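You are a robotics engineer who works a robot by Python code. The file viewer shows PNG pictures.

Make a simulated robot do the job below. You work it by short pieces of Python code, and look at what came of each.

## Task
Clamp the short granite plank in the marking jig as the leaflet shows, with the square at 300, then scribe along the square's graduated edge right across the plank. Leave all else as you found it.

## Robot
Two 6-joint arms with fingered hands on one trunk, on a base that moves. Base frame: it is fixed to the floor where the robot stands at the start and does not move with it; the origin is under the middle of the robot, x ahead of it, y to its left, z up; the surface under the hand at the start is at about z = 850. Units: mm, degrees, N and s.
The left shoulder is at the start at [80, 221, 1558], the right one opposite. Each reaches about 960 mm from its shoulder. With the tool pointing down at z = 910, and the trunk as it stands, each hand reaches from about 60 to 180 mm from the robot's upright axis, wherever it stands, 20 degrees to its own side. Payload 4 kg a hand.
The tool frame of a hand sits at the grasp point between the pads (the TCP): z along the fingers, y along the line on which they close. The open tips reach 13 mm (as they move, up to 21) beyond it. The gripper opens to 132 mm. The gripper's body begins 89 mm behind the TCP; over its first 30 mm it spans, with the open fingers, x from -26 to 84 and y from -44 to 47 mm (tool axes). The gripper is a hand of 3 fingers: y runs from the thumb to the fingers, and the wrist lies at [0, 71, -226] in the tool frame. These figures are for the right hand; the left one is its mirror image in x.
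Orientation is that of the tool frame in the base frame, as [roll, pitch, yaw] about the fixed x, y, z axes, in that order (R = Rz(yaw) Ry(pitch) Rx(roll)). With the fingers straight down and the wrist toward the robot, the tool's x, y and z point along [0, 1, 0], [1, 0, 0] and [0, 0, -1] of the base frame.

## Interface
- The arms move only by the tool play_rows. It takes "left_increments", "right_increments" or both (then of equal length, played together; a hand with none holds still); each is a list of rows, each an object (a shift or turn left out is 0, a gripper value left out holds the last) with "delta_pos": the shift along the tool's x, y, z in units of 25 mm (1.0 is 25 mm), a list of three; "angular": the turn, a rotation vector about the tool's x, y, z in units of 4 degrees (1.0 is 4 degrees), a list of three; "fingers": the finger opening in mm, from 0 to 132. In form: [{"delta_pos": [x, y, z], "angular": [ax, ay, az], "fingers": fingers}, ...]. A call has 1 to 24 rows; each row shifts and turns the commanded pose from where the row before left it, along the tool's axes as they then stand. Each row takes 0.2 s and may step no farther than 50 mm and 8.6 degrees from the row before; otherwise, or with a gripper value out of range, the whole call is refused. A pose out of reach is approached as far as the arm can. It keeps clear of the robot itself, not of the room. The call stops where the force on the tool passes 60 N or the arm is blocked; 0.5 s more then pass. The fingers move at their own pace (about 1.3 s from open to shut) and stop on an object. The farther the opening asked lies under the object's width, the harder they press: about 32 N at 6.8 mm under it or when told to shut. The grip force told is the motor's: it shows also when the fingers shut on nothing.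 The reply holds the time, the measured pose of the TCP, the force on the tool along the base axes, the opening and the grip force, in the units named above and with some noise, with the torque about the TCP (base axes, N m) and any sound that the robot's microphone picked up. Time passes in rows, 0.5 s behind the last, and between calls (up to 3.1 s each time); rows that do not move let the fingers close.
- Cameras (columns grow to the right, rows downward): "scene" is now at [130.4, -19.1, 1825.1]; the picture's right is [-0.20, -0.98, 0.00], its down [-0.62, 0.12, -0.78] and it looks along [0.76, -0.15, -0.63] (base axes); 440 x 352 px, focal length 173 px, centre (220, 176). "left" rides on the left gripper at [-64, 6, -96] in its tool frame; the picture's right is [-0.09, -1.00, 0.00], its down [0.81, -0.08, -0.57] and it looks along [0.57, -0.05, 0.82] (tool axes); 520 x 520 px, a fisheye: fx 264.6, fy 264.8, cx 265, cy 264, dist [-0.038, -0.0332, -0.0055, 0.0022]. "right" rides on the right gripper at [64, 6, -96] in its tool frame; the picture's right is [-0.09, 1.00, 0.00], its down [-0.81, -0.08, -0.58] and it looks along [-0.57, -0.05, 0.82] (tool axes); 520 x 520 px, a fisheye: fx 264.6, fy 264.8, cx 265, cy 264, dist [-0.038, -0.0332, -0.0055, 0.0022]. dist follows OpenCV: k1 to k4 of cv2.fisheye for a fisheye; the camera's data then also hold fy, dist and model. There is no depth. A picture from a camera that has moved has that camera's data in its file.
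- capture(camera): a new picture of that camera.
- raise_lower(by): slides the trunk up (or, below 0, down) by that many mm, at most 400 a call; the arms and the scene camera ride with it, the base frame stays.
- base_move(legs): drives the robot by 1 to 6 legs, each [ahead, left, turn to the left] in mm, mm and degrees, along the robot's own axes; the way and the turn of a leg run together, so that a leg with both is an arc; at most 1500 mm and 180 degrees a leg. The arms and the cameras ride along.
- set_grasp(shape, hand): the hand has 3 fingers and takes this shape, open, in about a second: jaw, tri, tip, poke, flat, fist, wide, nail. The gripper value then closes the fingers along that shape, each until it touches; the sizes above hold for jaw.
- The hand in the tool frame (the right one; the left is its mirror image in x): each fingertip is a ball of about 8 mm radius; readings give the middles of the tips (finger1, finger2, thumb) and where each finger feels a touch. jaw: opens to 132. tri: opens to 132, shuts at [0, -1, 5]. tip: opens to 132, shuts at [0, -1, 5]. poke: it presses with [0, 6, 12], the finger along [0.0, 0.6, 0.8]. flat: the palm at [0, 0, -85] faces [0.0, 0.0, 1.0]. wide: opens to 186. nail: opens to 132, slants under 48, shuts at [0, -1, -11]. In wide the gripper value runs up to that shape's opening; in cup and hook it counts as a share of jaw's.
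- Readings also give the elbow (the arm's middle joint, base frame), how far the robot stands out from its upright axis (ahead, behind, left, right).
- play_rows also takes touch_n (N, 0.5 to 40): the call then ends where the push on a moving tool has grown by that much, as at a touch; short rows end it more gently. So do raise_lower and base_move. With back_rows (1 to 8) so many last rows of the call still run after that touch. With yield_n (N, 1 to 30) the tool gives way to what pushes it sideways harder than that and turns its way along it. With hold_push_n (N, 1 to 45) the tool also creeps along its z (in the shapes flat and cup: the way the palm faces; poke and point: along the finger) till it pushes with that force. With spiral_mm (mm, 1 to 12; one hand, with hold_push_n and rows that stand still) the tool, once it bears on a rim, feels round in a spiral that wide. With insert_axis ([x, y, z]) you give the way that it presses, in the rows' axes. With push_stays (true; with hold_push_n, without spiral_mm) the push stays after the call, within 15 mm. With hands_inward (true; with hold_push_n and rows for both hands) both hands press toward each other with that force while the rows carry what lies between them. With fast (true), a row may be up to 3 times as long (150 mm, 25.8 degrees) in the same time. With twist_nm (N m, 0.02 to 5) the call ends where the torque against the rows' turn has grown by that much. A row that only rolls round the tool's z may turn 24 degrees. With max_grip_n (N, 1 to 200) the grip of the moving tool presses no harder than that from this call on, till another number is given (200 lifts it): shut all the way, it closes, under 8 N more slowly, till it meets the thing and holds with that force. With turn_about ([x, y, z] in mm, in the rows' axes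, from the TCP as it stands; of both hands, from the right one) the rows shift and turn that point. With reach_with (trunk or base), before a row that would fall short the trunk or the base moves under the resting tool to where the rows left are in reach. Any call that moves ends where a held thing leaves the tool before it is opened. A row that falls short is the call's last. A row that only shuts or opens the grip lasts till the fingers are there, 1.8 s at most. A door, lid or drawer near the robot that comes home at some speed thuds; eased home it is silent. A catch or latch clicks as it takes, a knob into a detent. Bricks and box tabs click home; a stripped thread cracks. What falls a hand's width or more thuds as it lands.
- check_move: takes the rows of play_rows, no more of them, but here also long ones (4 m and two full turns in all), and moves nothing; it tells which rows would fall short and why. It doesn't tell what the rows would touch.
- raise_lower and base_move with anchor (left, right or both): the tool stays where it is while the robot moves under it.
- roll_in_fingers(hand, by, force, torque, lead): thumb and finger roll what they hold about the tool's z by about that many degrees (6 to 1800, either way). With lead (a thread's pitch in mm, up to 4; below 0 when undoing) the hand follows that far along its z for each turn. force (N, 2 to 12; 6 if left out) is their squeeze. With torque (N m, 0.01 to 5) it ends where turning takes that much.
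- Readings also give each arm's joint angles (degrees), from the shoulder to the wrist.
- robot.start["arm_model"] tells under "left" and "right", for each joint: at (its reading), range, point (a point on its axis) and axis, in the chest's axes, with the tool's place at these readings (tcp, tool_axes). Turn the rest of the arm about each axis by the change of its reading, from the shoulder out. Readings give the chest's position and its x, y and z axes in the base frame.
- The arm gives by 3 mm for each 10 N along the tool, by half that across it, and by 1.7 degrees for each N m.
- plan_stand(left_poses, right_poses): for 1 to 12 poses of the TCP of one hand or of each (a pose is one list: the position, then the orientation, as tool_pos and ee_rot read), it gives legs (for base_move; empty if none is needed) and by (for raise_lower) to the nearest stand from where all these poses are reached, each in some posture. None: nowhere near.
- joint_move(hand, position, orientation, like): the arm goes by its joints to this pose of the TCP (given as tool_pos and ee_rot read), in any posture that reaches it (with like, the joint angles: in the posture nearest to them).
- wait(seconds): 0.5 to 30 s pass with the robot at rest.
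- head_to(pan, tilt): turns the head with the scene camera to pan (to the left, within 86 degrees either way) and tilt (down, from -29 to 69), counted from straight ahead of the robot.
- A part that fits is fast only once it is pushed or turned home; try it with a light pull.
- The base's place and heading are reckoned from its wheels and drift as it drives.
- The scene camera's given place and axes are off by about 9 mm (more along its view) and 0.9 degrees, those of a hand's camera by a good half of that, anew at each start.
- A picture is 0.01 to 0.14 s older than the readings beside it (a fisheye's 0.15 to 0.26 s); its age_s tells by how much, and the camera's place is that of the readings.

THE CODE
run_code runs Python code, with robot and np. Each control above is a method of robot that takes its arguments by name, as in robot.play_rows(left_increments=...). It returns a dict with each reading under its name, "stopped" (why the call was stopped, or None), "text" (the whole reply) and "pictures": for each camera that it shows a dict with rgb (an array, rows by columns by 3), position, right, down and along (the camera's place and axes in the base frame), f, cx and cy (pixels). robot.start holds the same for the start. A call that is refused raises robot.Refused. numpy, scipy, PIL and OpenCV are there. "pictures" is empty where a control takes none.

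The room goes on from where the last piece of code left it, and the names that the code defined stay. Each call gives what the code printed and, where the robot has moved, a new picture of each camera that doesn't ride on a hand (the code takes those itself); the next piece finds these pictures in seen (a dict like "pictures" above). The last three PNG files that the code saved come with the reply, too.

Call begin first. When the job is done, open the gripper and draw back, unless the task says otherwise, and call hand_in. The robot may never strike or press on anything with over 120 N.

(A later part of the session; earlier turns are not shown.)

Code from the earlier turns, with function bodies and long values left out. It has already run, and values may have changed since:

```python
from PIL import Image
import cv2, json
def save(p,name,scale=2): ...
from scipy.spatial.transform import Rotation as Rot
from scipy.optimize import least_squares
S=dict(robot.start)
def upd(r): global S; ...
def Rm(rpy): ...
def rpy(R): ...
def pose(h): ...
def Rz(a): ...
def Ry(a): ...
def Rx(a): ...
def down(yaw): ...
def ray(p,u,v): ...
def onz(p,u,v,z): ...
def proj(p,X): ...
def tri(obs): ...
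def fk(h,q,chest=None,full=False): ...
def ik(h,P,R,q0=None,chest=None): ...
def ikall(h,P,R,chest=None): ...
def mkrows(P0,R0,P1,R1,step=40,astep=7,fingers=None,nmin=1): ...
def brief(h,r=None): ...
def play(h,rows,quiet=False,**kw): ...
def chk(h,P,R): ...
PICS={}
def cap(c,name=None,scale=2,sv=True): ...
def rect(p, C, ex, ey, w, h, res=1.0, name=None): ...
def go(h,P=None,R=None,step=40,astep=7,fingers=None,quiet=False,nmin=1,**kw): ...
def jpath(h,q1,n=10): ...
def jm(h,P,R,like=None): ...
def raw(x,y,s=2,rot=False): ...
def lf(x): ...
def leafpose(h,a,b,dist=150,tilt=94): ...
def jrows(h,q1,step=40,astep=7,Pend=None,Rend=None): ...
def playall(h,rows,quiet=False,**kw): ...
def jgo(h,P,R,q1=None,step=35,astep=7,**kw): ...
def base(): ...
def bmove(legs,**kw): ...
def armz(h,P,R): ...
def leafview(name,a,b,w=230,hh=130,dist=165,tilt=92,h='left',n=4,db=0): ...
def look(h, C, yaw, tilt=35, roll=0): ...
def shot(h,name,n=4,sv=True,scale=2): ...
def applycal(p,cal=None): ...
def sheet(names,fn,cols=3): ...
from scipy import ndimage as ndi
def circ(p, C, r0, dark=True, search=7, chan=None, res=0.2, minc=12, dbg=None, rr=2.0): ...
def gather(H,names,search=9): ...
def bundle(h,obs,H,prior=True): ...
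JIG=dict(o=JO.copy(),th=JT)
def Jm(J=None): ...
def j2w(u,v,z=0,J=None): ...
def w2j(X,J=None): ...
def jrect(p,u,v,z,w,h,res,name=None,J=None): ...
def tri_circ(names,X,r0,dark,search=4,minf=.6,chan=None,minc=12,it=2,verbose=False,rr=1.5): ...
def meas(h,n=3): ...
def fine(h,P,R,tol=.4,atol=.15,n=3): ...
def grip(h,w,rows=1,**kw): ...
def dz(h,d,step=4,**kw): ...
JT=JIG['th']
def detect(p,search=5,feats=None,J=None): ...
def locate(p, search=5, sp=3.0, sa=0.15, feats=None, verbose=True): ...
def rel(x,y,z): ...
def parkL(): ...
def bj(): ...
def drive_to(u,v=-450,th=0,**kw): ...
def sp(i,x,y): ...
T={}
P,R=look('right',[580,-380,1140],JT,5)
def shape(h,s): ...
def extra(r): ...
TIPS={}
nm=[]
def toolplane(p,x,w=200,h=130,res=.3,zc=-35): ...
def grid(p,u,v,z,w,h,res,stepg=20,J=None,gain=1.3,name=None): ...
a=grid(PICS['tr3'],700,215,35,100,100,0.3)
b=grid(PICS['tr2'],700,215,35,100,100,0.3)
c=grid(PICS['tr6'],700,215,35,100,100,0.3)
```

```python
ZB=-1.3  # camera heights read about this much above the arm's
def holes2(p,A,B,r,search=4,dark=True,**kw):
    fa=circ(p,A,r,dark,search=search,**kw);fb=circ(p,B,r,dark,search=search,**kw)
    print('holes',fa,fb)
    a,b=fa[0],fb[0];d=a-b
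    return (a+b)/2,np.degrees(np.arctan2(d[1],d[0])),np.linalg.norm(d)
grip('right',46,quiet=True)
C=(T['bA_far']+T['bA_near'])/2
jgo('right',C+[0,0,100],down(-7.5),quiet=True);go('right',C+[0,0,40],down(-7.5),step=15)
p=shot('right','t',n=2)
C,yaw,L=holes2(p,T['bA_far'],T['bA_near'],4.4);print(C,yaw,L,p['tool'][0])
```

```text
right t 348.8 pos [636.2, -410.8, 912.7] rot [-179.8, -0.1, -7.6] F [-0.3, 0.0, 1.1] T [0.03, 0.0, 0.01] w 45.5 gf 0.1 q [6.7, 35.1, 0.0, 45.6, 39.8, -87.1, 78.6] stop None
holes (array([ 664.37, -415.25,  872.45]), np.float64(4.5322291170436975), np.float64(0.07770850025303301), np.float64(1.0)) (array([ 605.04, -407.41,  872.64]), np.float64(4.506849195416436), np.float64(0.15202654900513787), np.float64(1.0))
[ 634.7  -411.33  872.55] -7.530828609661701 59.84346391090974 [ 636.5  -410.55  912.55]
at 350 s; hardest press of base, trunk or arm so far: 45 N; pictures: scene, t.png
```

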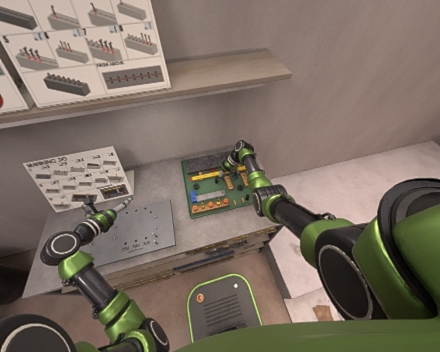

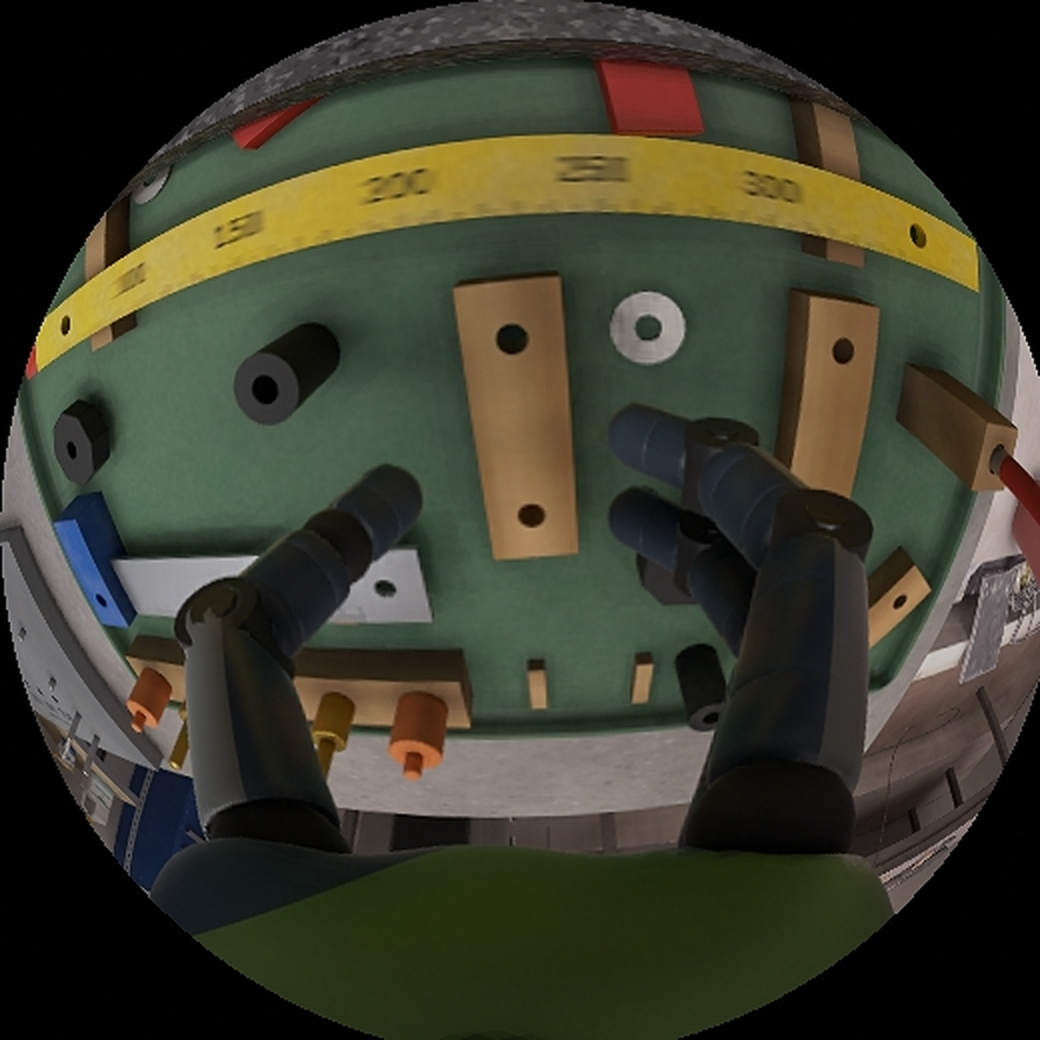

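```python
def touches(h):
    for k in S:
        if k.startswith(h) and 'touch' in k: print(k,S[k])
go('right',np.r_[C[:2],871],down(yaw),step=5,touch_n=4)
r=grip('right',0,max_grip_n=18);print(S['right_fingertips'])
p=shot('right','t',n=2,sv=False)
def intool(p,X): P,R=p['tool'];return R.T@(np.array(X)-P)
def fromtool(p,x): P,R=p['tool'];return P+R@np.array(x,float)
fa=circ(p,T['bA_far'],4.4);fb=circ(p,T['bA_near'],4.4);ha,hb=intool(p,fa[0]),intool(p,fb[0]);print(ha,hb,np.linalg.norm(ha-hb))
dz('right',40,step=10)
p=shot('right','t',n=2)
fa=circ(p,fromtool(p,ha),4.4);fb=circ(p,fromtool(p,hb),4.4);print(fa,fb);print(intool(p,fa[0]),intool(p,fb[0]))
```

```text
right t 352.1 pos [634.0, -412.2, 870.7] rot [179.7, 0.1, -7.4] F [-0.8, -0.1, 0.7] T [0.03, 0.01, 0.0] w 45.4 gf 0.0 q [6.8, 40.3, 0.0, 28.7, 40.3, -78.2, 71.1] stop None
   > right_touch: [-, -, [0.5, -34.6, 14.1]]
right t 354.5 pos [633.9, -411.8, 871.1] rot [179.7, 0.1, -7.4] F [-0.8, -0.2, 0.9] T [0.0, 0.0, 0.02] w 27.9 gf 18.3 q [6.7, 40.0, 0.0, 29.4, 40.2, -78.4, 71.4] stop None
   > right_touch: [[10.5, 15.0, 4.7], [-12.0, 15.7, 5.0], [0.7, -15.0, 2.9]]
[[12.1, 20.1, 4.8], [-11.8, 19.3, 5.1], [0.3, -20.7, 2.8]]
[29.51 -0.29 -0.91] [-31.48  -0.3   -0.98] 60.99124782195291
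right t 356.8 pos [633.0, -412.8, 912.5] rot [179.7, 0.0, -7.5] F [0.0, 1.4, -0.2] T [-0.01, -0.01, -0.01] w 27.7 gf 17.9 q [6.8, 34.3, 0.0, 46.8, 39.3, -87.5, 78.9] stop None
   > right_touch: [[10.6, 14.8, 5.4], [-12.1, 15.0, 5.3], [0.1, -14.5, 2.9]]
(array([ 662.29, -416.34,  913.3 ]), np.float64(4.6900524678851925), np.float64(0.06206803106134411), np.float64(1.0)) (array([ 601.76, -408.41,  913.49]), np.float64(4.625274706202438), np.float64(0.13608478833316054), np.float64(1.0))
[29.6  -0.29 -0.91] [-31.45  -0.31  -0.98]
at 358 s; hardest press of base, trunk or arm so far: 45 N; pictures: scene, t.png
```

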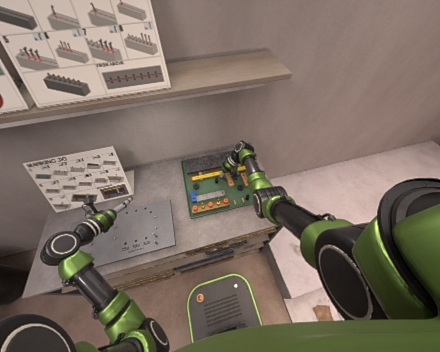

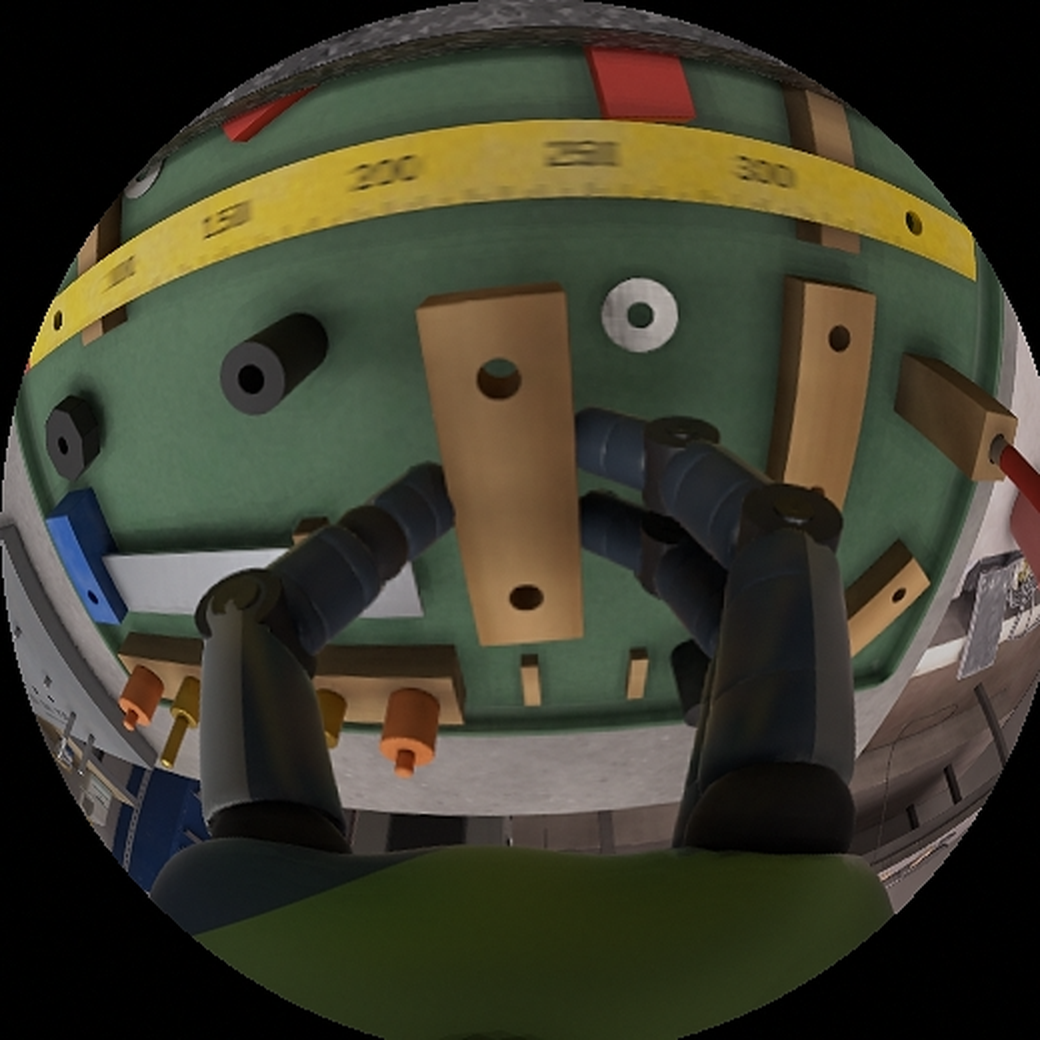

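```python
def seg(a,b,n=12,m=.08):
    a=np.array(a,float);b=np.array(b,float);t=np.linspace(m,1-m,n)[:,None];d=(b-a)/np.linalg.norm(b-a)
    return np.hstack([a+(b-a)*t,np.tile(d,(n,1))])
def ring(c,r,n=24,a0=0,a1=360):
    a=np.radians(np.linspace(a0,a1,n,endpoint=False));z=np.zeros(n)
    return np.c_[c[0]+r*np.cos(a),c[1]+r*np.sin(a),c[2]+z,-np.sin(a),np.cos(a),z]
def edgefit(views,model,x0,sig,rng=(5,3,2,1.5),ming=4,show=None,ex0=(),exsig=(),zoom=3):
    # views: pictures; model(extra,p,P,R)-> Nx6 points+tangents in object frame; x0=(P,R) in the frame of the pictures
    P0,R0=x0;x=np.r_[np.zeros(6),ex0];sg=np.r_[sig,exsig];xp=x.copy()
    def ob(x): return P0+R0@x[:3],R0@Rot.from_rotvec(x[3:6],degrees=True).as_matrix()
    ims=[ndi.gaussian_filter(p['rgb'].astype(float),(.6,.6,0)) for p in views]
    for rg in rng:
        data=[];Pc,Rc=ob(x)
        for p,im in zip(views,ims):
            M=model(x[6:],p,Pc,Rc);W=M[:,:3]@Rc.T+Pc;uv=proj(p,W);t=proj(p,W+.2*M[:,3:]@Rc.T)-uv;t/=np.linalg.norm(t,axis=1)[:,None]+1e-9;nn=np.c_[-t[:,1],t[:,0]]
            s=np.arange(-rg-.5,rg+.51,.125);q=uv[:,None]+nn[:,None]*s[None,:,None]
            v=np.mean([np.stack([ndi.map_coordinates(im[...,c],[q[...,1]+k*t[:,1:2],q[...,0]+k*t[:,0:1]],order=3,mode='nearest',prefilter=False) for c in range(3)],-1) for k in (-1,0,1)],0)
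            g=np.linalg.norm(np.gradient(v,axis=1),axis=2)*8;i=g.argmax(1);ok=(i>0)&(i<len(s)-1)&(g.max(1)>ming)&(np.hypot(*(uv-260).T)<250)
            data.append((p,ok,uv+nn*s[i][:,None],nn))
        def f(x):
            P,R=ob(x);r=[]
            for p,ok,q,nn in data:
                M=model(x[6:],p,Pc,Rc);r.append((((proj(p,M[:,:3]@R.T+P)-q)*nn).sum(1))[ok]/.25)
            return np.r_[np.concatenate(r),(x-xp)/sg]
        s_=least_squares(f,x,loss='cauchy',f_scale=1.5);x=s_.x
    P,R=ob(x);n=sum(d[1].sum() for d in data);res=s_.fun[:n]*.25
    sd=np.sqrt(np.diag(np.linalg.inv(s_.jac.T@s_.jac)))
    print('fit n',n,'inl',(abs(res)<.5).sum(),'x',x,'sd',sd)
    if show:
        outs=[]
        for p,ok,q,nn in data:
            uv=proj(p,model(x[6:],p,P,R)[:,:3]@R.T+P);lo=np.clip(uv.min(0)-15,0,519).astype(int);hi=np.clip(uv.max(0)+15,0,520).astype(int)
            o=cv2.resize(np.clip(p['rgb'][lo[1]:hi[1],lo[0]:hi[0]]*1.5,0,255).astype(np.uint8),None,fx=zoom,fy=zoom,interpolation=cv2.INTER_CUBIC)
            for a in uv: cv2.circle(o,tuple(int(round(c)) for c in (a-lo+.5)*zoom-.5),1,(0,255,0),-1)
            outs.append(o)
        H=max(o.shape[0] for o in outs);Image.fromarray(np.hstack([np.pad(o,((0,H-o.shape[0]),(0,0),(0,0))) for o in outs])).save(show)
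    return P,R,x[6:]
def boxtop(L,W,x0=0,y0=0,z=0,n=12):
    c=[(x0+L/2,y0+W/2,z),(x0-L/2,y0+W/2,z),(x0-L/2,y0-W/2,z),(x0+L/2,y0-W/2,z)]
    return np.vstack([seg(c[i],c[(i+1)%4],n if i%2==0 else max(5,int(n*W/L))) for i in range(4)])
def mbear(e,p,P,R):
    L,W,r=e if len(e) else BD
    return np.vstack([boxtop(L,W,n=16),ring((30,0,0),r),ring((-30,0,0),r)])
CB=(T['bB_far']+T['bB_near'])/2
Pb,Rb,BD=edgefit([PICS[n] for n in ('tr1','tr2','tr3','tr6')],mbear,(CB,Rz(-8.85)),[2,2,2,.01,.01,2],rng=(2,1.5,1),ex0=(95,30,4.4),exsig=(2,1,.5))
p=PICS['t']
Pb,Rb,_=edgefit([p],mbear,(fromtool(p,[0,0,-2]),p['tool'][1]@Rx(180)),[3,3,3,5,5,3],show='a.png')
print(intool(p,Pb),rpy(Rx(180)@p['tool'][1].T@Rb))
```

```text
fit n 354 inl 198 x [ 0.03  0.29  2.02  0.    0.    0.4  93.19 29.64  4.26] sd [0.08 0.06 0.19 0.01 0.01 0.08 0.29 0.1  0.05]
fit n 90 inl 64 x [ 0.81  0.09  1.54  1.    0.33 -0.04] sd [0.1  0.03 0.2  0.87 0.22 0.06]
[ 0.81 -0.09 -3.54] [ 1.    0.33 -0.04]
at 358 s; hardest press of base, trunk or arm so far: 45 N; pictures: a.png
```

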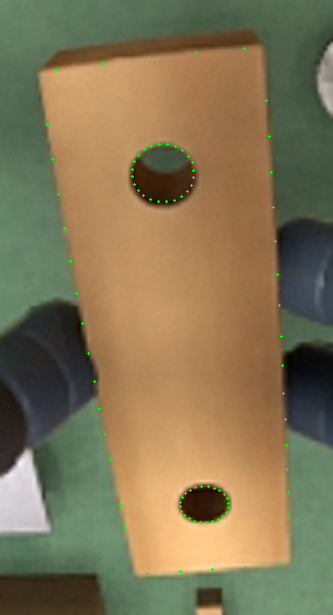

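```python
Pb,Rb,BD=edgefit([p],mbear,(fromtool(p,[0,0,-2]),p['tool'][1]@Rx(180)),[3,3,3,3,3,3],rng=(3,2,1.5,1),show='a.png',ex0=(95,30,4.55),exsig=(2,1,.5))
print(intool(p,Pb),rpy(Rx(180)@p['tool'][1].T@Rb))
HELD=(intool(p,Pb),p['tool'][1].T@Rb)
```

```text
fit n 90 inl 88 x [ 0.28  0.11  1.01  2.12 -0.15 -0.06 94.72 29.64  4.55] sd [0.14 0.04 0.31 0.5  0.24 0.05 0.15 0.11 0.02]
[ 0.28 -0.11 -3.01] [ 2.12 -0.15 -0.06]
at 358 s; hardest press of base, trunk or arm so far: 45 N; pictures: a.png
```

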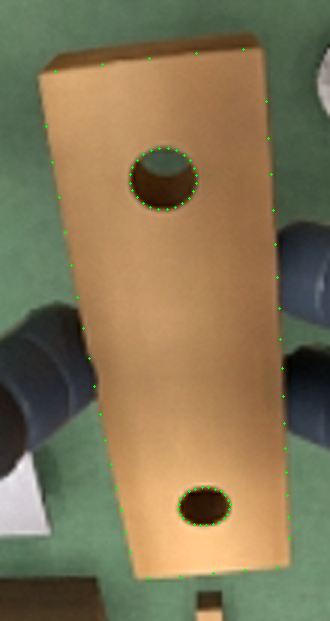

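```python
JIG0=dict(o=JIG['o'].copy(),th=JIG['th']);TJ={k:w2j(v) for k,v in T.items()};TRAY=dict(o=JIG['o'].copy(),th=JIG['th'])
def relocate(p,search=5,sp=4.,feats=None,J=None,verbose=True,sth=.6):
    J=J or JIG
    obs=detect(p,search,feats,J)
    if not obs: print('NO FEATURES');return None
    P=p['tool'][0]
    def mk(x): return dict(o=P+Rz(x[3])@(J['o']-P)+x[:3],th=J['th']+x[3])
    def f(x):
        Jn=mk(x);return np.r_[np.ravel([(proj(p,j2w(*X,J=Jn))-uv)/.2 for k,X,uv in obs]),x[:2]/sp,(J['o'][2]+x[2]-JIG0['o'][2])/.6,x[3]/sth]
    s=least_squares(f,np.zeros(4),loss='soft_l1',f_scale=2);J.update(mk(s.x))
    if verbose: print('reloc',[o[0] for o in obs],s.x,'rms %.2f'%(.2*np.sqrt(np.mean(s.fun[:2*len(obs)]**2))),J)
    return len(obs)
def carry(z=1030,R=None):
    P,R0=pose('right')
    if P[2]<z-3: go('right',np.r_[P[:2],z],R0,step=25,quiet=True)
P,R=pose('right');jgo('right',[590,-380,1020],down(JT)@Ry(5))
drive_to(10);print(bj())
jgo('right',j2w(-102,70,120),down(JT)@Ry(5))
p=shot('right','t',n=2);relocate(p,search=14,sp=10);relocate(p,search=4)
```

```text
right t 359.3 pos [590.8, -380.9, 1020.4] rot [-180.0, -5.1, -8.0] F [-0.5, -0.3, -0.4] T [0.01, -0.01, -0.04] w 26.9 gf 17.7 q [5.0, 20.7, 0.0, 86.5, 41.5, -102.1, 94.4] stop None
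   > right_touch: [[11.9, 13.8, 5.0], [-11.6, 13.6, 5.2], [0.6, -16.0, 4.0]]
base [ 54.3 208.   -7.3] stop None
   > right_touch: [[12.3, 14.4, 5.2], [-11.8, 14.3, 4.9], [0.1, -15.9, 4.1]]
(array([  10.78, -452.92]), np.float64(0.8882933041997605))
right t 365.0 pos [589.9, 250.0, 996.7] rot [179.9, -4.8, -8.2] F [-0.4, -0.5, -0.4] T [0.01, -0.01, -0.01] w 26.9 gf 18.1 q [-31.9, 18.3, 0.0, 86.0, 31.0, -78.4, 121.7] stop None
   > right_touch: [[12.7, 13.5, 5.0], [-11.6, 14.3, 5.3], [-0.2, -15.7, 3.0]]
reloc ['B250', 'B300', 'B350', 'SR', 'SL', 'SE'] [ 3.29 -2.57  0.71 -0.08] rms 0.05 {'o': array([507.29, 151.71, 873.67]), 'th': np.float64(-8.267537036429095)}
reloc ['B250', 'B300', 'B350', 'SR', 'SL', 'SE'] [ 0.    0.   -0.01 -0.  ] rms 0.05 {'o': array([507.29, 151.72, 873.66]), 'th': np.float64(-8.269188081793464)}
at 366 s; hardest press of base, trunk or arm so far: 45 N; pictures: scene, t.png
```

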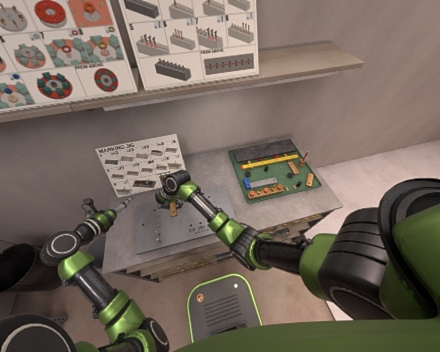

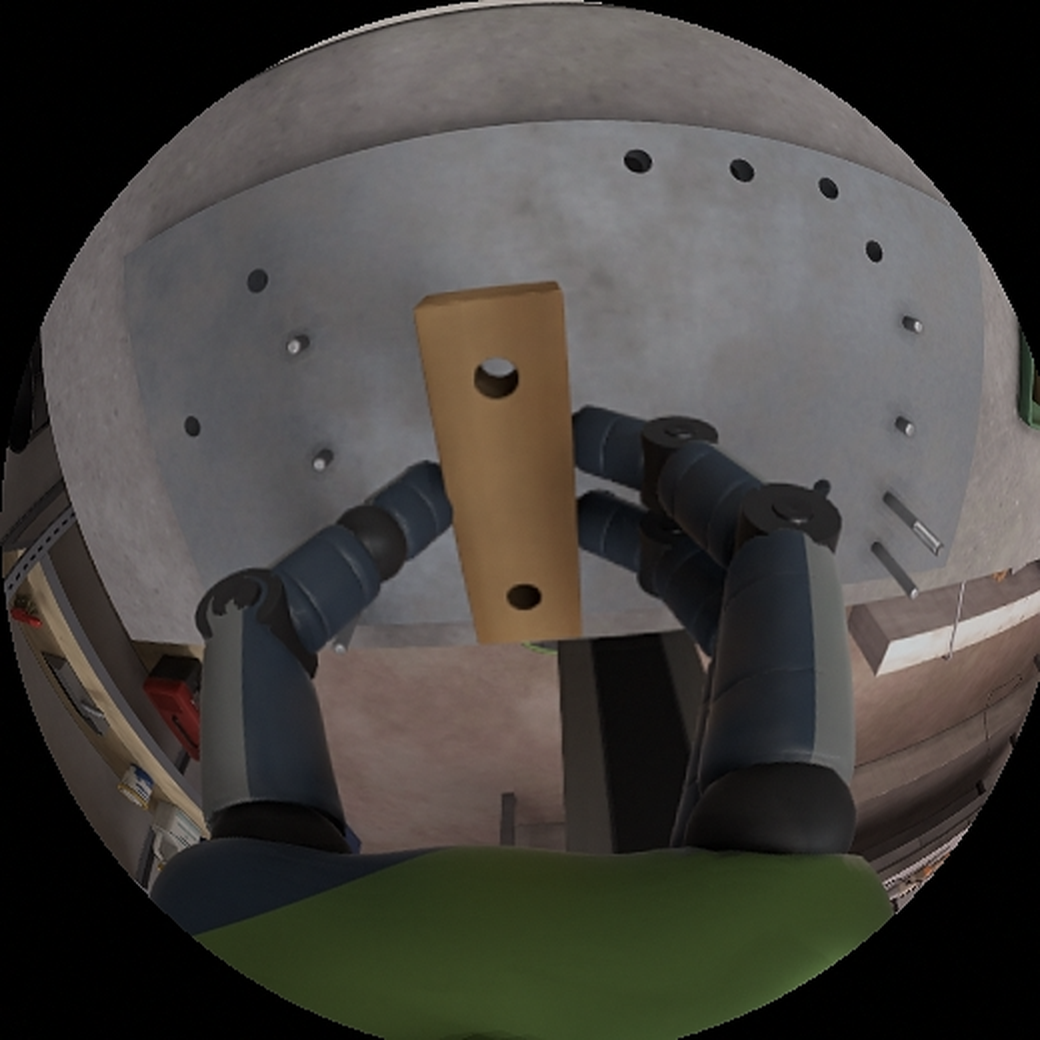

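```python
def extra(r,touch=False):
    known=set(robot.start.keys())|{'stops so far','hardest press of base, trunk or arm so far'}
    for l in r['text'].split('\n'):
        k=l.split(':')[0]
        if k not in known and 'joints allow' not in l and 'mean force' not in l and (touch or not k.endswith('_touch')): print('   >',l)
        if l.startswith('hardest') and '45 N' not in l: print('   >>>',l)
def toolfor(Po,Ro):
    R=Ro@HELD[1].T;return np.array(Po)-R@HELD[0],R
def refit(p,model,sig=(2,2,2,2,2,2),show=None,rng=(3,2,1.5,1),**kw):
    global HELD
    P,R,e=edgefit([p],model,(fromtool(p,HELD[0]),p['tool'][1]@HELD[1]),sig,rng=rng,show=show,**kw)
    HELD=(intool(p,P),p['tool'][1].T@R);print('held',HELD[0],rpy(Rx(180)@HELD[1]));return P,R
def align(model,uvz,yaw=0,n=3,tol=.45,atol=.35,sig=(2,2,2,2,2,2),feats=None,show=None):
    for i in range(n+1):
        p=shot('right','t',n=2,sv=False);relocate(p,verbose=False,feats=feats,sp=2)
        P,R=refit(p,model,sig,show=show) if model else (fromtool(p,HELD[0]),p['tool'][1]@HELD[1])
        e=w2j(P)-uvz;a=rpy(Rz(JIG['th']+yaw).T@R);print('  err',e,a)
        if (np.linalg.norm(e[:2])<tol and abs(e[2])<2 and abs(a[2])<atol and np.abs(a[:2]).max()<1) or i==n: break
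        go('right',*toolfor(j2w(*uvz),Rz(JIG['th']+yaw)),step=10,astep=3,quiet=True)
    return p
refit(p,mbear)
jgo('right',*toolfor(j2w(-212.3,69.9,70),Rz(JIG['th'])),quiet=True)
go('right',*toolfor(j2w(-212.3,69.9,31),Rz(JIG['th'])),step=10)
p=align(mbear,[-212.3,69.9,31]);save(p,'t.png')
```

```text
fit n 89 inl 82 x [ 0.58  0.5   0.68 -0.92 -0.74 -0.03] sd [0.08 0.02 0.16 0.59 0.15 0.05]
held [ 0.87 -0.58 -3.71] [ 1.2  -0.89 -0.11]
right t 368.8 pos [606.3, 349.5, 901.3] rot [178.7, 0.7, -8.4] F [0.0, 0.0, 0.5] T [0.01, 0.03, 0.02] w 26.8 gf 18.3 q [-39.3, 35.9, 0.0, 42.1, 35.4, -56.5, 116.1] stop None
fit n 90 inl 88 x [-0.21 -0.02 -0.62 -0.56  0.41  0.1 ] sd [0.07 0.02 0.15 0.48 0.15 0.05]
held [ 0.66 -0.58 -3.09] [ 0.64 -0.47 -0.  ]
  err [ 1.23  2.22 -0.22] [-0.46  0.13  0.07]
fit n 90 inl 84 x [ 0.01  0.01  0.02 -0.05 -0.01 -0.03] sd [0.08 0.03 0.16 0.48 0.15 0.05]
held [ 0.67 -0.59 -3.11] [ 0.58 -0.48 -0.03]
  err [ 0.09  0.08 -0.67] [-0.12  0.52  0.04]
at 371 s; hardest press of base, trunk or arm so far: 45 N; pictures: scene, t.png
```

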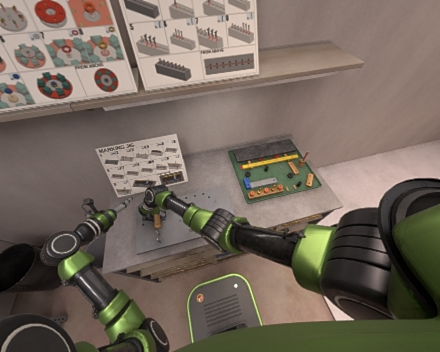

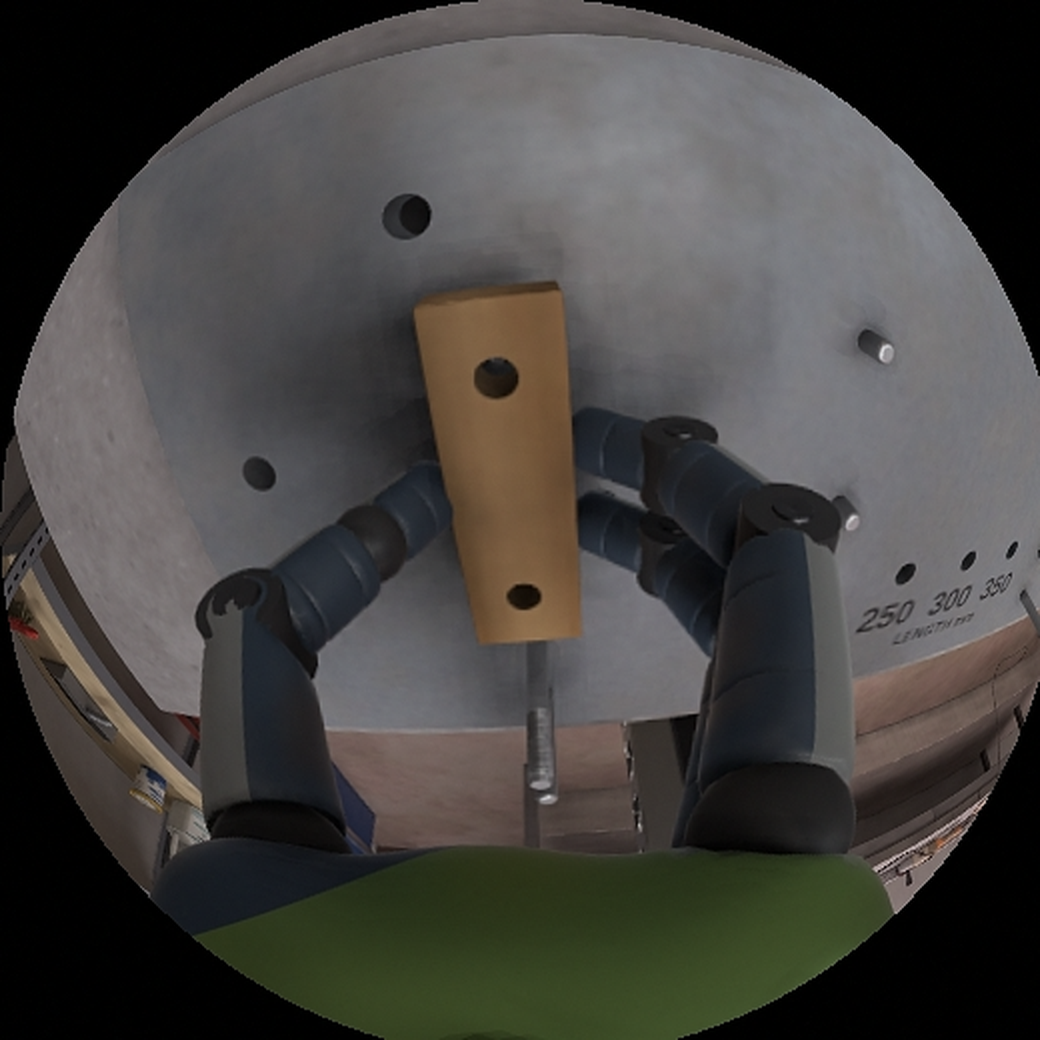

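```python
dz('right',-16,step=1.5,touch_n=5)
p=shot('right','t',n=2);relocate(p,verbose=False);P,R=refit(p,mbear);print(w2j(P),rpy(Rz(JIG['th']).T@R));brief('right');touches('right')
```

```text
right t 373.2 pos [604.2, 350.8, 896.4] rot [179.3, 1.0, -8.3] F [1.5, -0.6, -0.6] T [0.01, 0.01, 0.01] w 26.8 gf 18.1 q [-39.4, 36.0, 0.0, 41.2, 36.5, -55.8, 115.3] stop stopped in row 6 (right hand): the force on the tool changed by as much as was asked; the commanded pose now lies on the row's line, as far along as the tool got
   > stopped in row 6 (right hand): the force on the tool changed by as much as was asked; the commanded pose now lies on the row's line, as far along as the tool got
fit n 90 inl 84 x [ 0.14  0.08 -0.05 -0.25 -0.76 -0.  ] sd [0.08 0.03 0.16 0.64 0.15 0.05]
held [ 0.81 -0.68 -3.06] [ 0.33 -1.25 -0.04]
[-212.44   69.39   26.  ] [-0.37 -0.25  0.07]
right t 374.2 pos [np.float64(604.0), np.float64(350.7), np.float64(896.5)] rot [np.float64(179.3), np.float64(1.0), np.float64(-8.3)] F [3.6, -0.1, 0.0] T [0.01, 0.0, 0.0] w 26.8 gf 18.1 q [-39.4, 35.7, 0.0, 41.7, 36.4, -55.9, 115.4] stop None
right_touch [[11.7, 13.9, 5.3], [-11.7, 13.7, 4.9], [-0.4, -16.1, 4.3]]
at 374 s; hardest press of base, trunk or arm so far: 45 N; pictures: scene, t.png
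```

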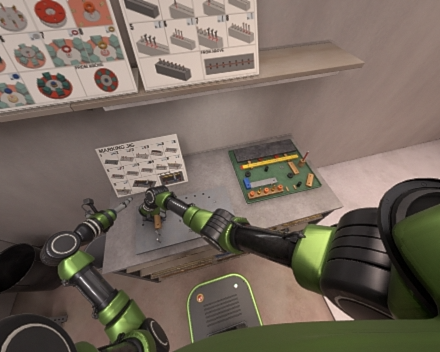

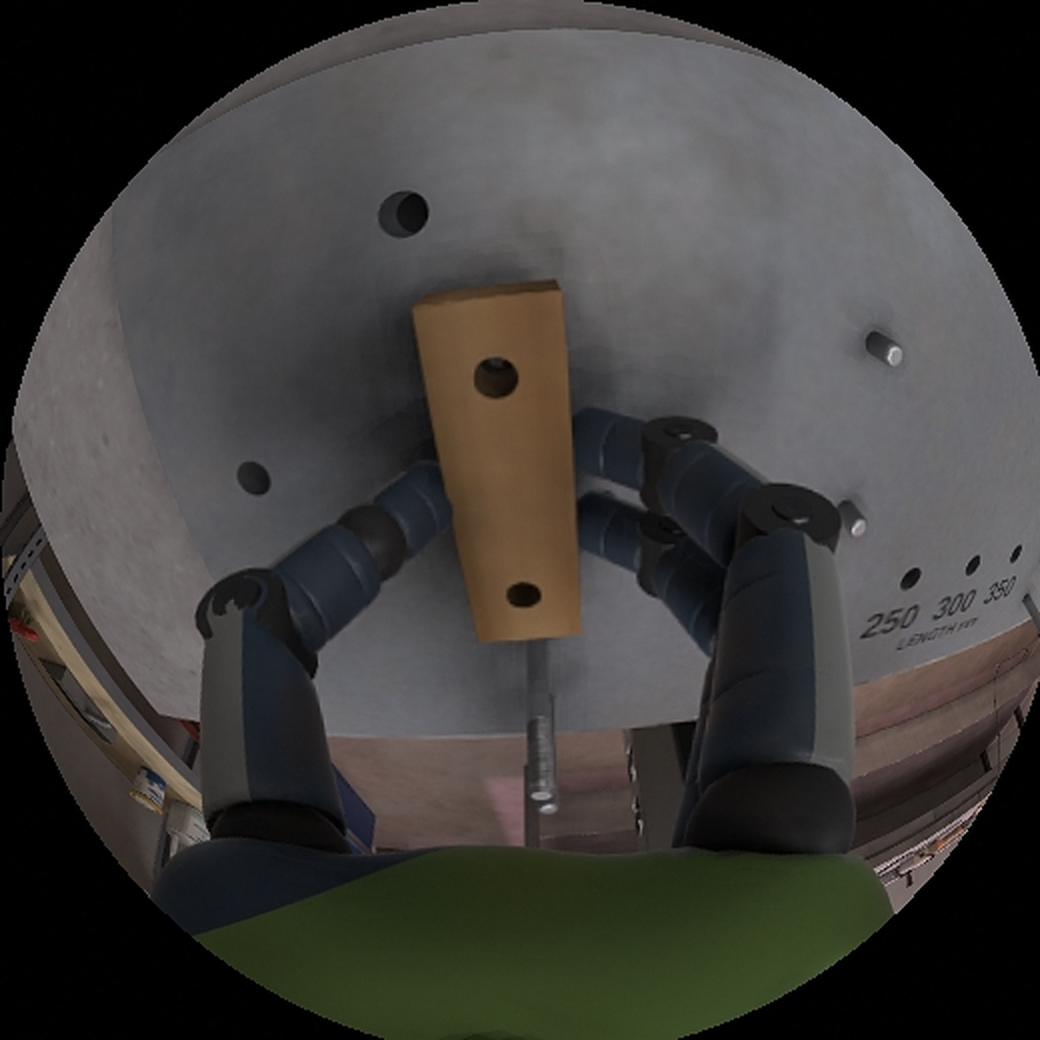

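```python
def nudge(h,d,n=1,**kw):
    P,R=pose(h);return play(h,[{'delta_pos':list(map(float,R.T@np.array(d,float)/25/n))}]*n,**kw)
def brief(h,r=None):
    f=lambda k,n=1:np.round(np.array(S[h+k],float),n).tolist()
    print(h,'t',S['time_s'],'pos',f('_tool_pos'),'rot',f('_ee_rot'),'F',f('_force'),'T',f('_torque',2),'w',S[h+'_grip_width'],'gf',S[h+'_grip_force'],'q',np.round(S[h+'_joint angles']).astype(int).tolist(),'STOP' if S.get('stopped') else '')
nudge('right',[.7,0,0])
nudge('right',[0,0,-11],8,touch_n=8)
p=shot('right','t',n=2,sv=False);relocate(p,verbose=False);P,R=refit(p,mbear);print(w2j(P),rpy(Rz(JIG['th']).T@R));brief('right');touches('right')
```

```text
right t 374.6 pos [604.0, 350.6, 896.5] rot [179.3, 1.0, -8.3] F [1.9, -0.1, -0.2] T [-0.01, 0.0, -0.02] w 26.8 gf 18.1 q [-39, 36, 0, 42, 36, -56, 115] 
right t 376.6 pos [606.1, 352.1, 885.6] rot [179.3, 1.0, -8.3] F [0.3, -0.4, 0.4] T [0.0, 0.0, 0.02] w 26.8 gf 18.2 q [-39, 37, 0, 37, 38, -54, 113] 
fit n 86 inl 80 x [-0.12  0.01  0.04 -0.02  0.29 -0.  ] sd [0.08 0.03 0.16 0.54 0.15 0.05]
held [ 0.7  -0.69 -3.1 ] [ 0.31 -0.96 -0.04]
[-212.35   69.55   16.39] [-0.39  0.04  0.07]
right t 377.6 pos [606.1, 352.1, 885.6] rot [179.3, 1.0, -8.3] F [1.0, -0.9, -0.2] T [0.02, 0.0, -0.01] w 26.8 gf 18.0 q [-39, 37, 0, 37, 38, -54, 113] 
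right_touch [[12.0, 13.9, 5.9], [-11.8, 13.6, 4.8], [-0.5, -16.0, 4.5]]
at 378 s; hardest press of base, trunk or arm so far: 45 N; pictures: scene
```

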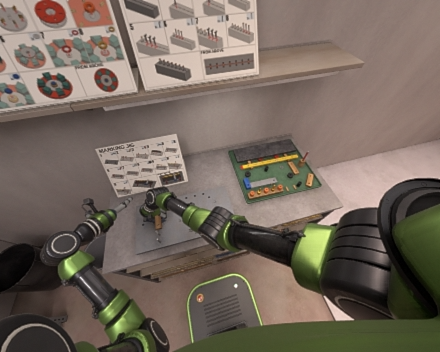

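```python
nudge('right',[0,0,-2.5],3,touch_n=4)
grip('right',46);nudge('right',[0,0,45],4)
p=shot('right','t',n=2);relocate(p)
P,R,_=edgefit([p],mbear,(j2w(-212.3,69.9,15),Rz(JIG['th'])),[2,2,3,2,2,2],rng=(3,2,1));print(w2j(P),rpy(Rz(JIG['th']).T@R))
```

```text
right t 378.9 pos [606.1, 351.9, 885.5] rot [179.4, 1.0, -8.3] F [1.1, 1.4, 1.5] T [0.04, -0.05, -0.01] w 26.8 gf 17.4 q [-39, 37, 0, 38, 38, -54, 113] STOP
   > stopped in row 3 (right hand): the force on the tool changed by as much as was asked; the commanded pose now lies on the row's line, as far along as the tool got
right t 380.6 pos [605.8, 351.6, 885.8] rot [179.4, 1.0, -8.3] F [-1.5, 0.8, 1.9] T [0.06, -0.03, -0.01] w 50.6 gf 0.1 q [-39, 37, 0, 38, 38, -54, 113] 
right t 381.9 pos [604.8, 349.0, 930.1] rot [179.3, 1.0, -8.3] F [0.0, 0.2, -0.4] T [0.01, 0.0, -0.01] w 45.6 gf 0.0 q [-39, 33, 0, 52, 34, -62, 120] 
reloc ['F300', 'SL', 'SE'] [-0.51 -1.2   0.02  0.02] rms 0.09 {'o': array([506.66, 151.56, 872.31]), 'th': np.float64(-8.386331222300113)}
fit n 84 inl 83 x [-0.52 -0.76  0.55  0.5  -0.06 -0.08] sd [0.09 0.03 0.27 0.88 0.26 0.06]
[-211.54   69.38   15.55] [ 0.5  -0.06 -0.08]
at 383 s; hardest press of base, trunk or arm so far: 45 N; pictures: scene, t.png
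```

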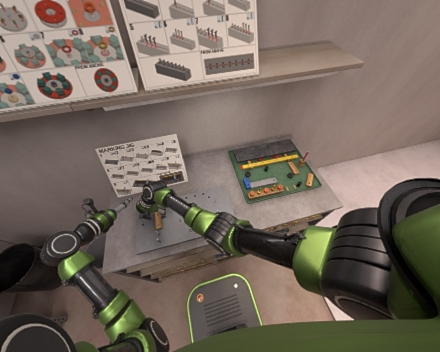

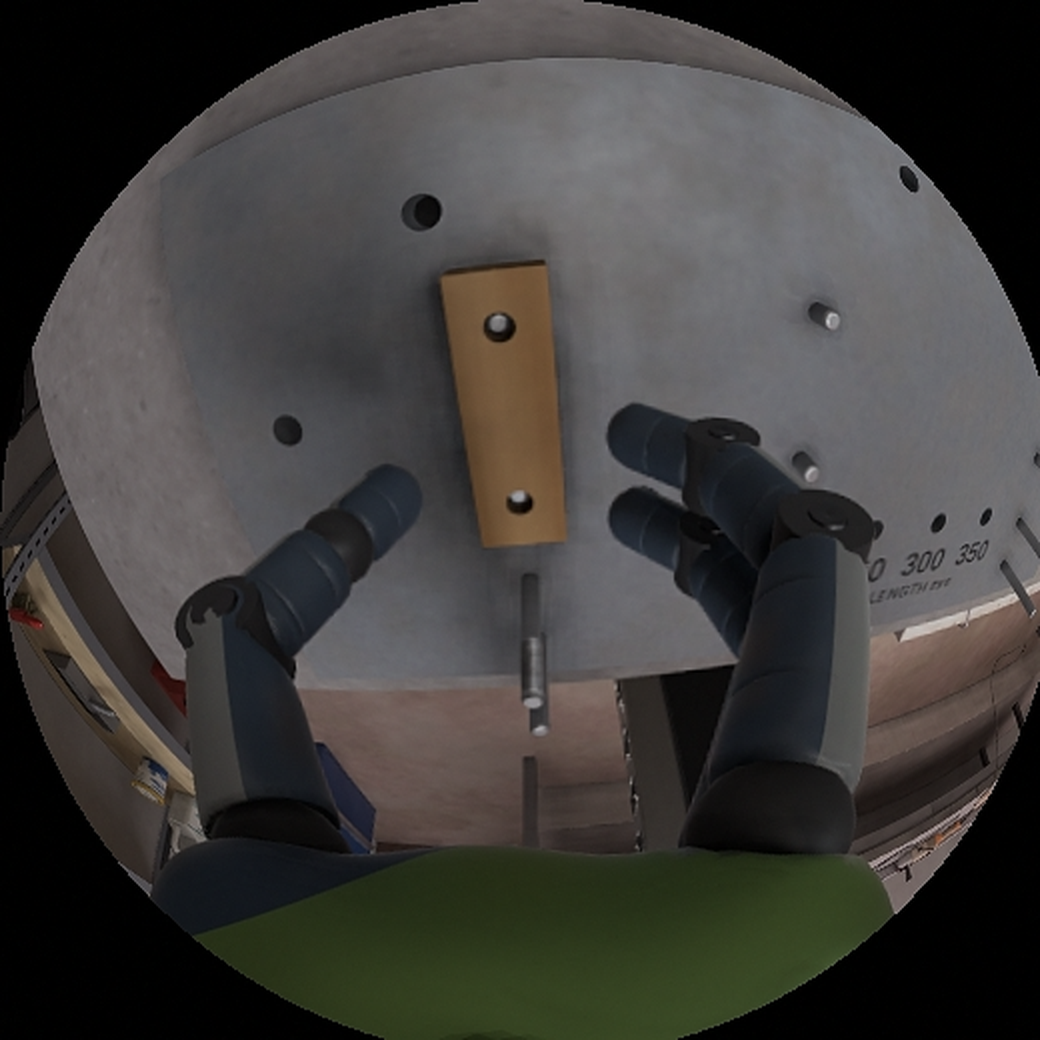

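```python
TF={k:(TJ[k],r,True) for k,r in dict(knob1=4.3,knob2=4.35,slv1=4.25,slv2=4.2,ruleL=4.3,ruleR=4.3,sqS=4.3,sqB=4.2,bB_far=4.45,bB_near=4.45,bC_far=4.45,bC_near=4.45).items()}
def t2w(u,v,z=0): return j2w(u,v,z,TRAY)
def toTray(u=340):
    carry(1000)
    jgo('right',rel(530,-150,1030),down(JT)@Ry(10),quiet=True)
    drive_to(u)
def toJig(u=10):
    carry(990)
    jgo('right',rel(530,-180,1030),down(JT)@Ry(10),quiet=True)
    drive_to(u)
toTray()
jgo('right',t2w(640,110,150),down(JT)@Ry(15),quiet=True)
p=shot('right','t',n=2,sv=False);relocate(p,10,10,TF,TRAY);relocate(p,3,3,TF,TRAY)
A,B=t2w(*TJ['bC_far']),t2w(*TJ['bC_near']);C=(A+B)/2
print(armz('right',C+[0,0,40],down(-48.75)))
jgo('right',C+[0,0,110],down(-48.75),quiet=True);go('right',C+[0,0,40],down(-48.75),step=15)
p=shot('right','t',n=2)
C,yaw,L=holes2(p,A,B,4.45);print(C,yaw,L,p['tool'][0])
```

```text
base [  11.9 -113.6   -8.2] stop None
reloc ['knob2', 'slv1', 'slv2', 'ruleR', 'sqB', 'bB_far', 'bB_near', 'bC_far', 'bC_near'] [-0.32 -3.41 -0.3   0.17] rms 0.18 {'o': array([501.84, 150.71, 872.67]), 'th': np.float64(-8.016215723084436)}
reloc ['knob1', 'knob2', 'slv1', 'slv2', 'ruleR', 'sqS', 'sqB', 'bB_far', 'bB_near', 'bC_far', 'bC_near'] [ 0.02  0.06  0.18 -0.05] rms 0.20 {'o': array([502.45, 150.78, 872.84]), 'th': np.float64(-8.06712024469025)}
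(np.float64(1.7544337390621912e-13), array([ 158., -412., 1161.]), array([ 251., -472., 1128.]), array([ 445., -600., 1138.]), array([ 479., -570., 1085.]), array([ 25.07,  12.95,   0.  ,  79.42,  38.67, -82.03, 103.57]))
right t 397.1 pos [499.9, -552.9, 913.4] rot [-179.9, -0.2, -48.6] F [0.3, 0.0, 0.9] T [0.02, -0.03, -0.01] w 45.6 gf 0.0 q [25, 12, 0, 81, 39, -82, 103] 
holes (array([ 518.75, -574.68,  872.63]), np.float64(4.595073403157849), np.float64(0.0674058424483791), np.float64(1.0)) (array([ 478.89, -529.74,  872.75]), np.float64(4.498445357583401), np.float64(0.1403378284926637), np.float64(1.0))
[ 498.82 -552.21  872.69] -48.433834574994485 60.071002497964336 [ 500.  -552.8  913.4]
at 398 s; hardest press of base, trunk or arm so far: 45 N; pictures: scene, t.png
```

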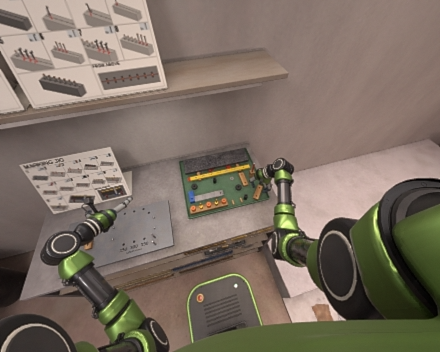

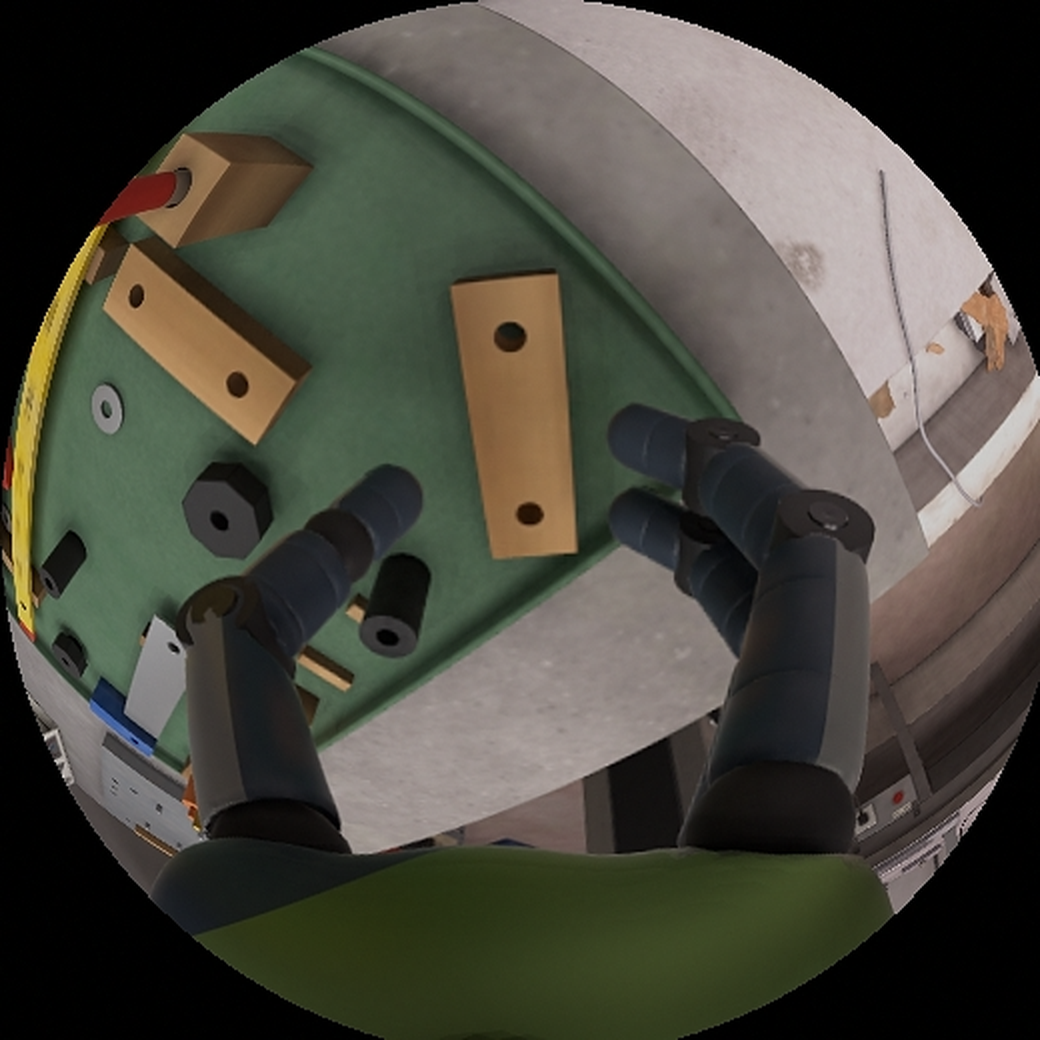

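```python
grip('right',41,quiet=True)
r=go('right',np.r_[C[:2],872.3],down(yaw),step=5,touch_n=4);touches('right')
assert S['right_tool_pos'][2]<875
r=grip('right',0,max_grip_n=18);touches('right')
nudge('right',[0,0,40],4)
p=shot('right','t',n=2,sv=False)
HELD=(np.array([0,0,-1.5]),Rx(180));refit(p,mbear,(3,3,3,3,3,3),show='a.png',rng=(5,3,2,1.5,1))
```

```text
right t 401.3 pos [498.4, -551.9, 871.3] rot [-179.9, -0.2, -48.6] F [-0.9, -0.6, -0.5] T [0.0, 0.02, 0.0] w 41.6 gf 0.1 q [25, 13, 0, 73, 40, -77, 99] 
right_touch [None, None, [5.1, -39.8, 13.8]]
right t 402.7 pos [498.6, -551.9, 871.3] rot [-179.9, -0.2, -48.6] F [0.2, 0.6, -0.5] T [0.0, 0.0, 0.0] w 27.0 gf 18.0 q [25, 13, 0, 73, 40, -77, 99] 
right_touch [[12.1, 14.6, 4.6], [-12.2, 15.3, 5.5], [0.6, -15.2, 3.0]]
right t 404.0 pos [498.2, -552.9, 912.3] rot [-179.9, -0.2, -48.6] F [0.3, 0.2, -0.7] T [0.03, 0.01, 0.0] w 26.9 gf 18.3 q [25, 12, 0, 81, 39, -82, 103] 
fit n 88 inl 84 x [-0.04 -0.44  0.26  2.02 -0.48 -0.14] sd [0.07 0.03 0.14 0.57 0.14 0.05]
held [-0.04  0.44 -1.76] [ 2.02 -0.48 -0.15]
at 405 s; hardest press of base, trunk or arm so far: 45 N; pictures: scene, a.png
```

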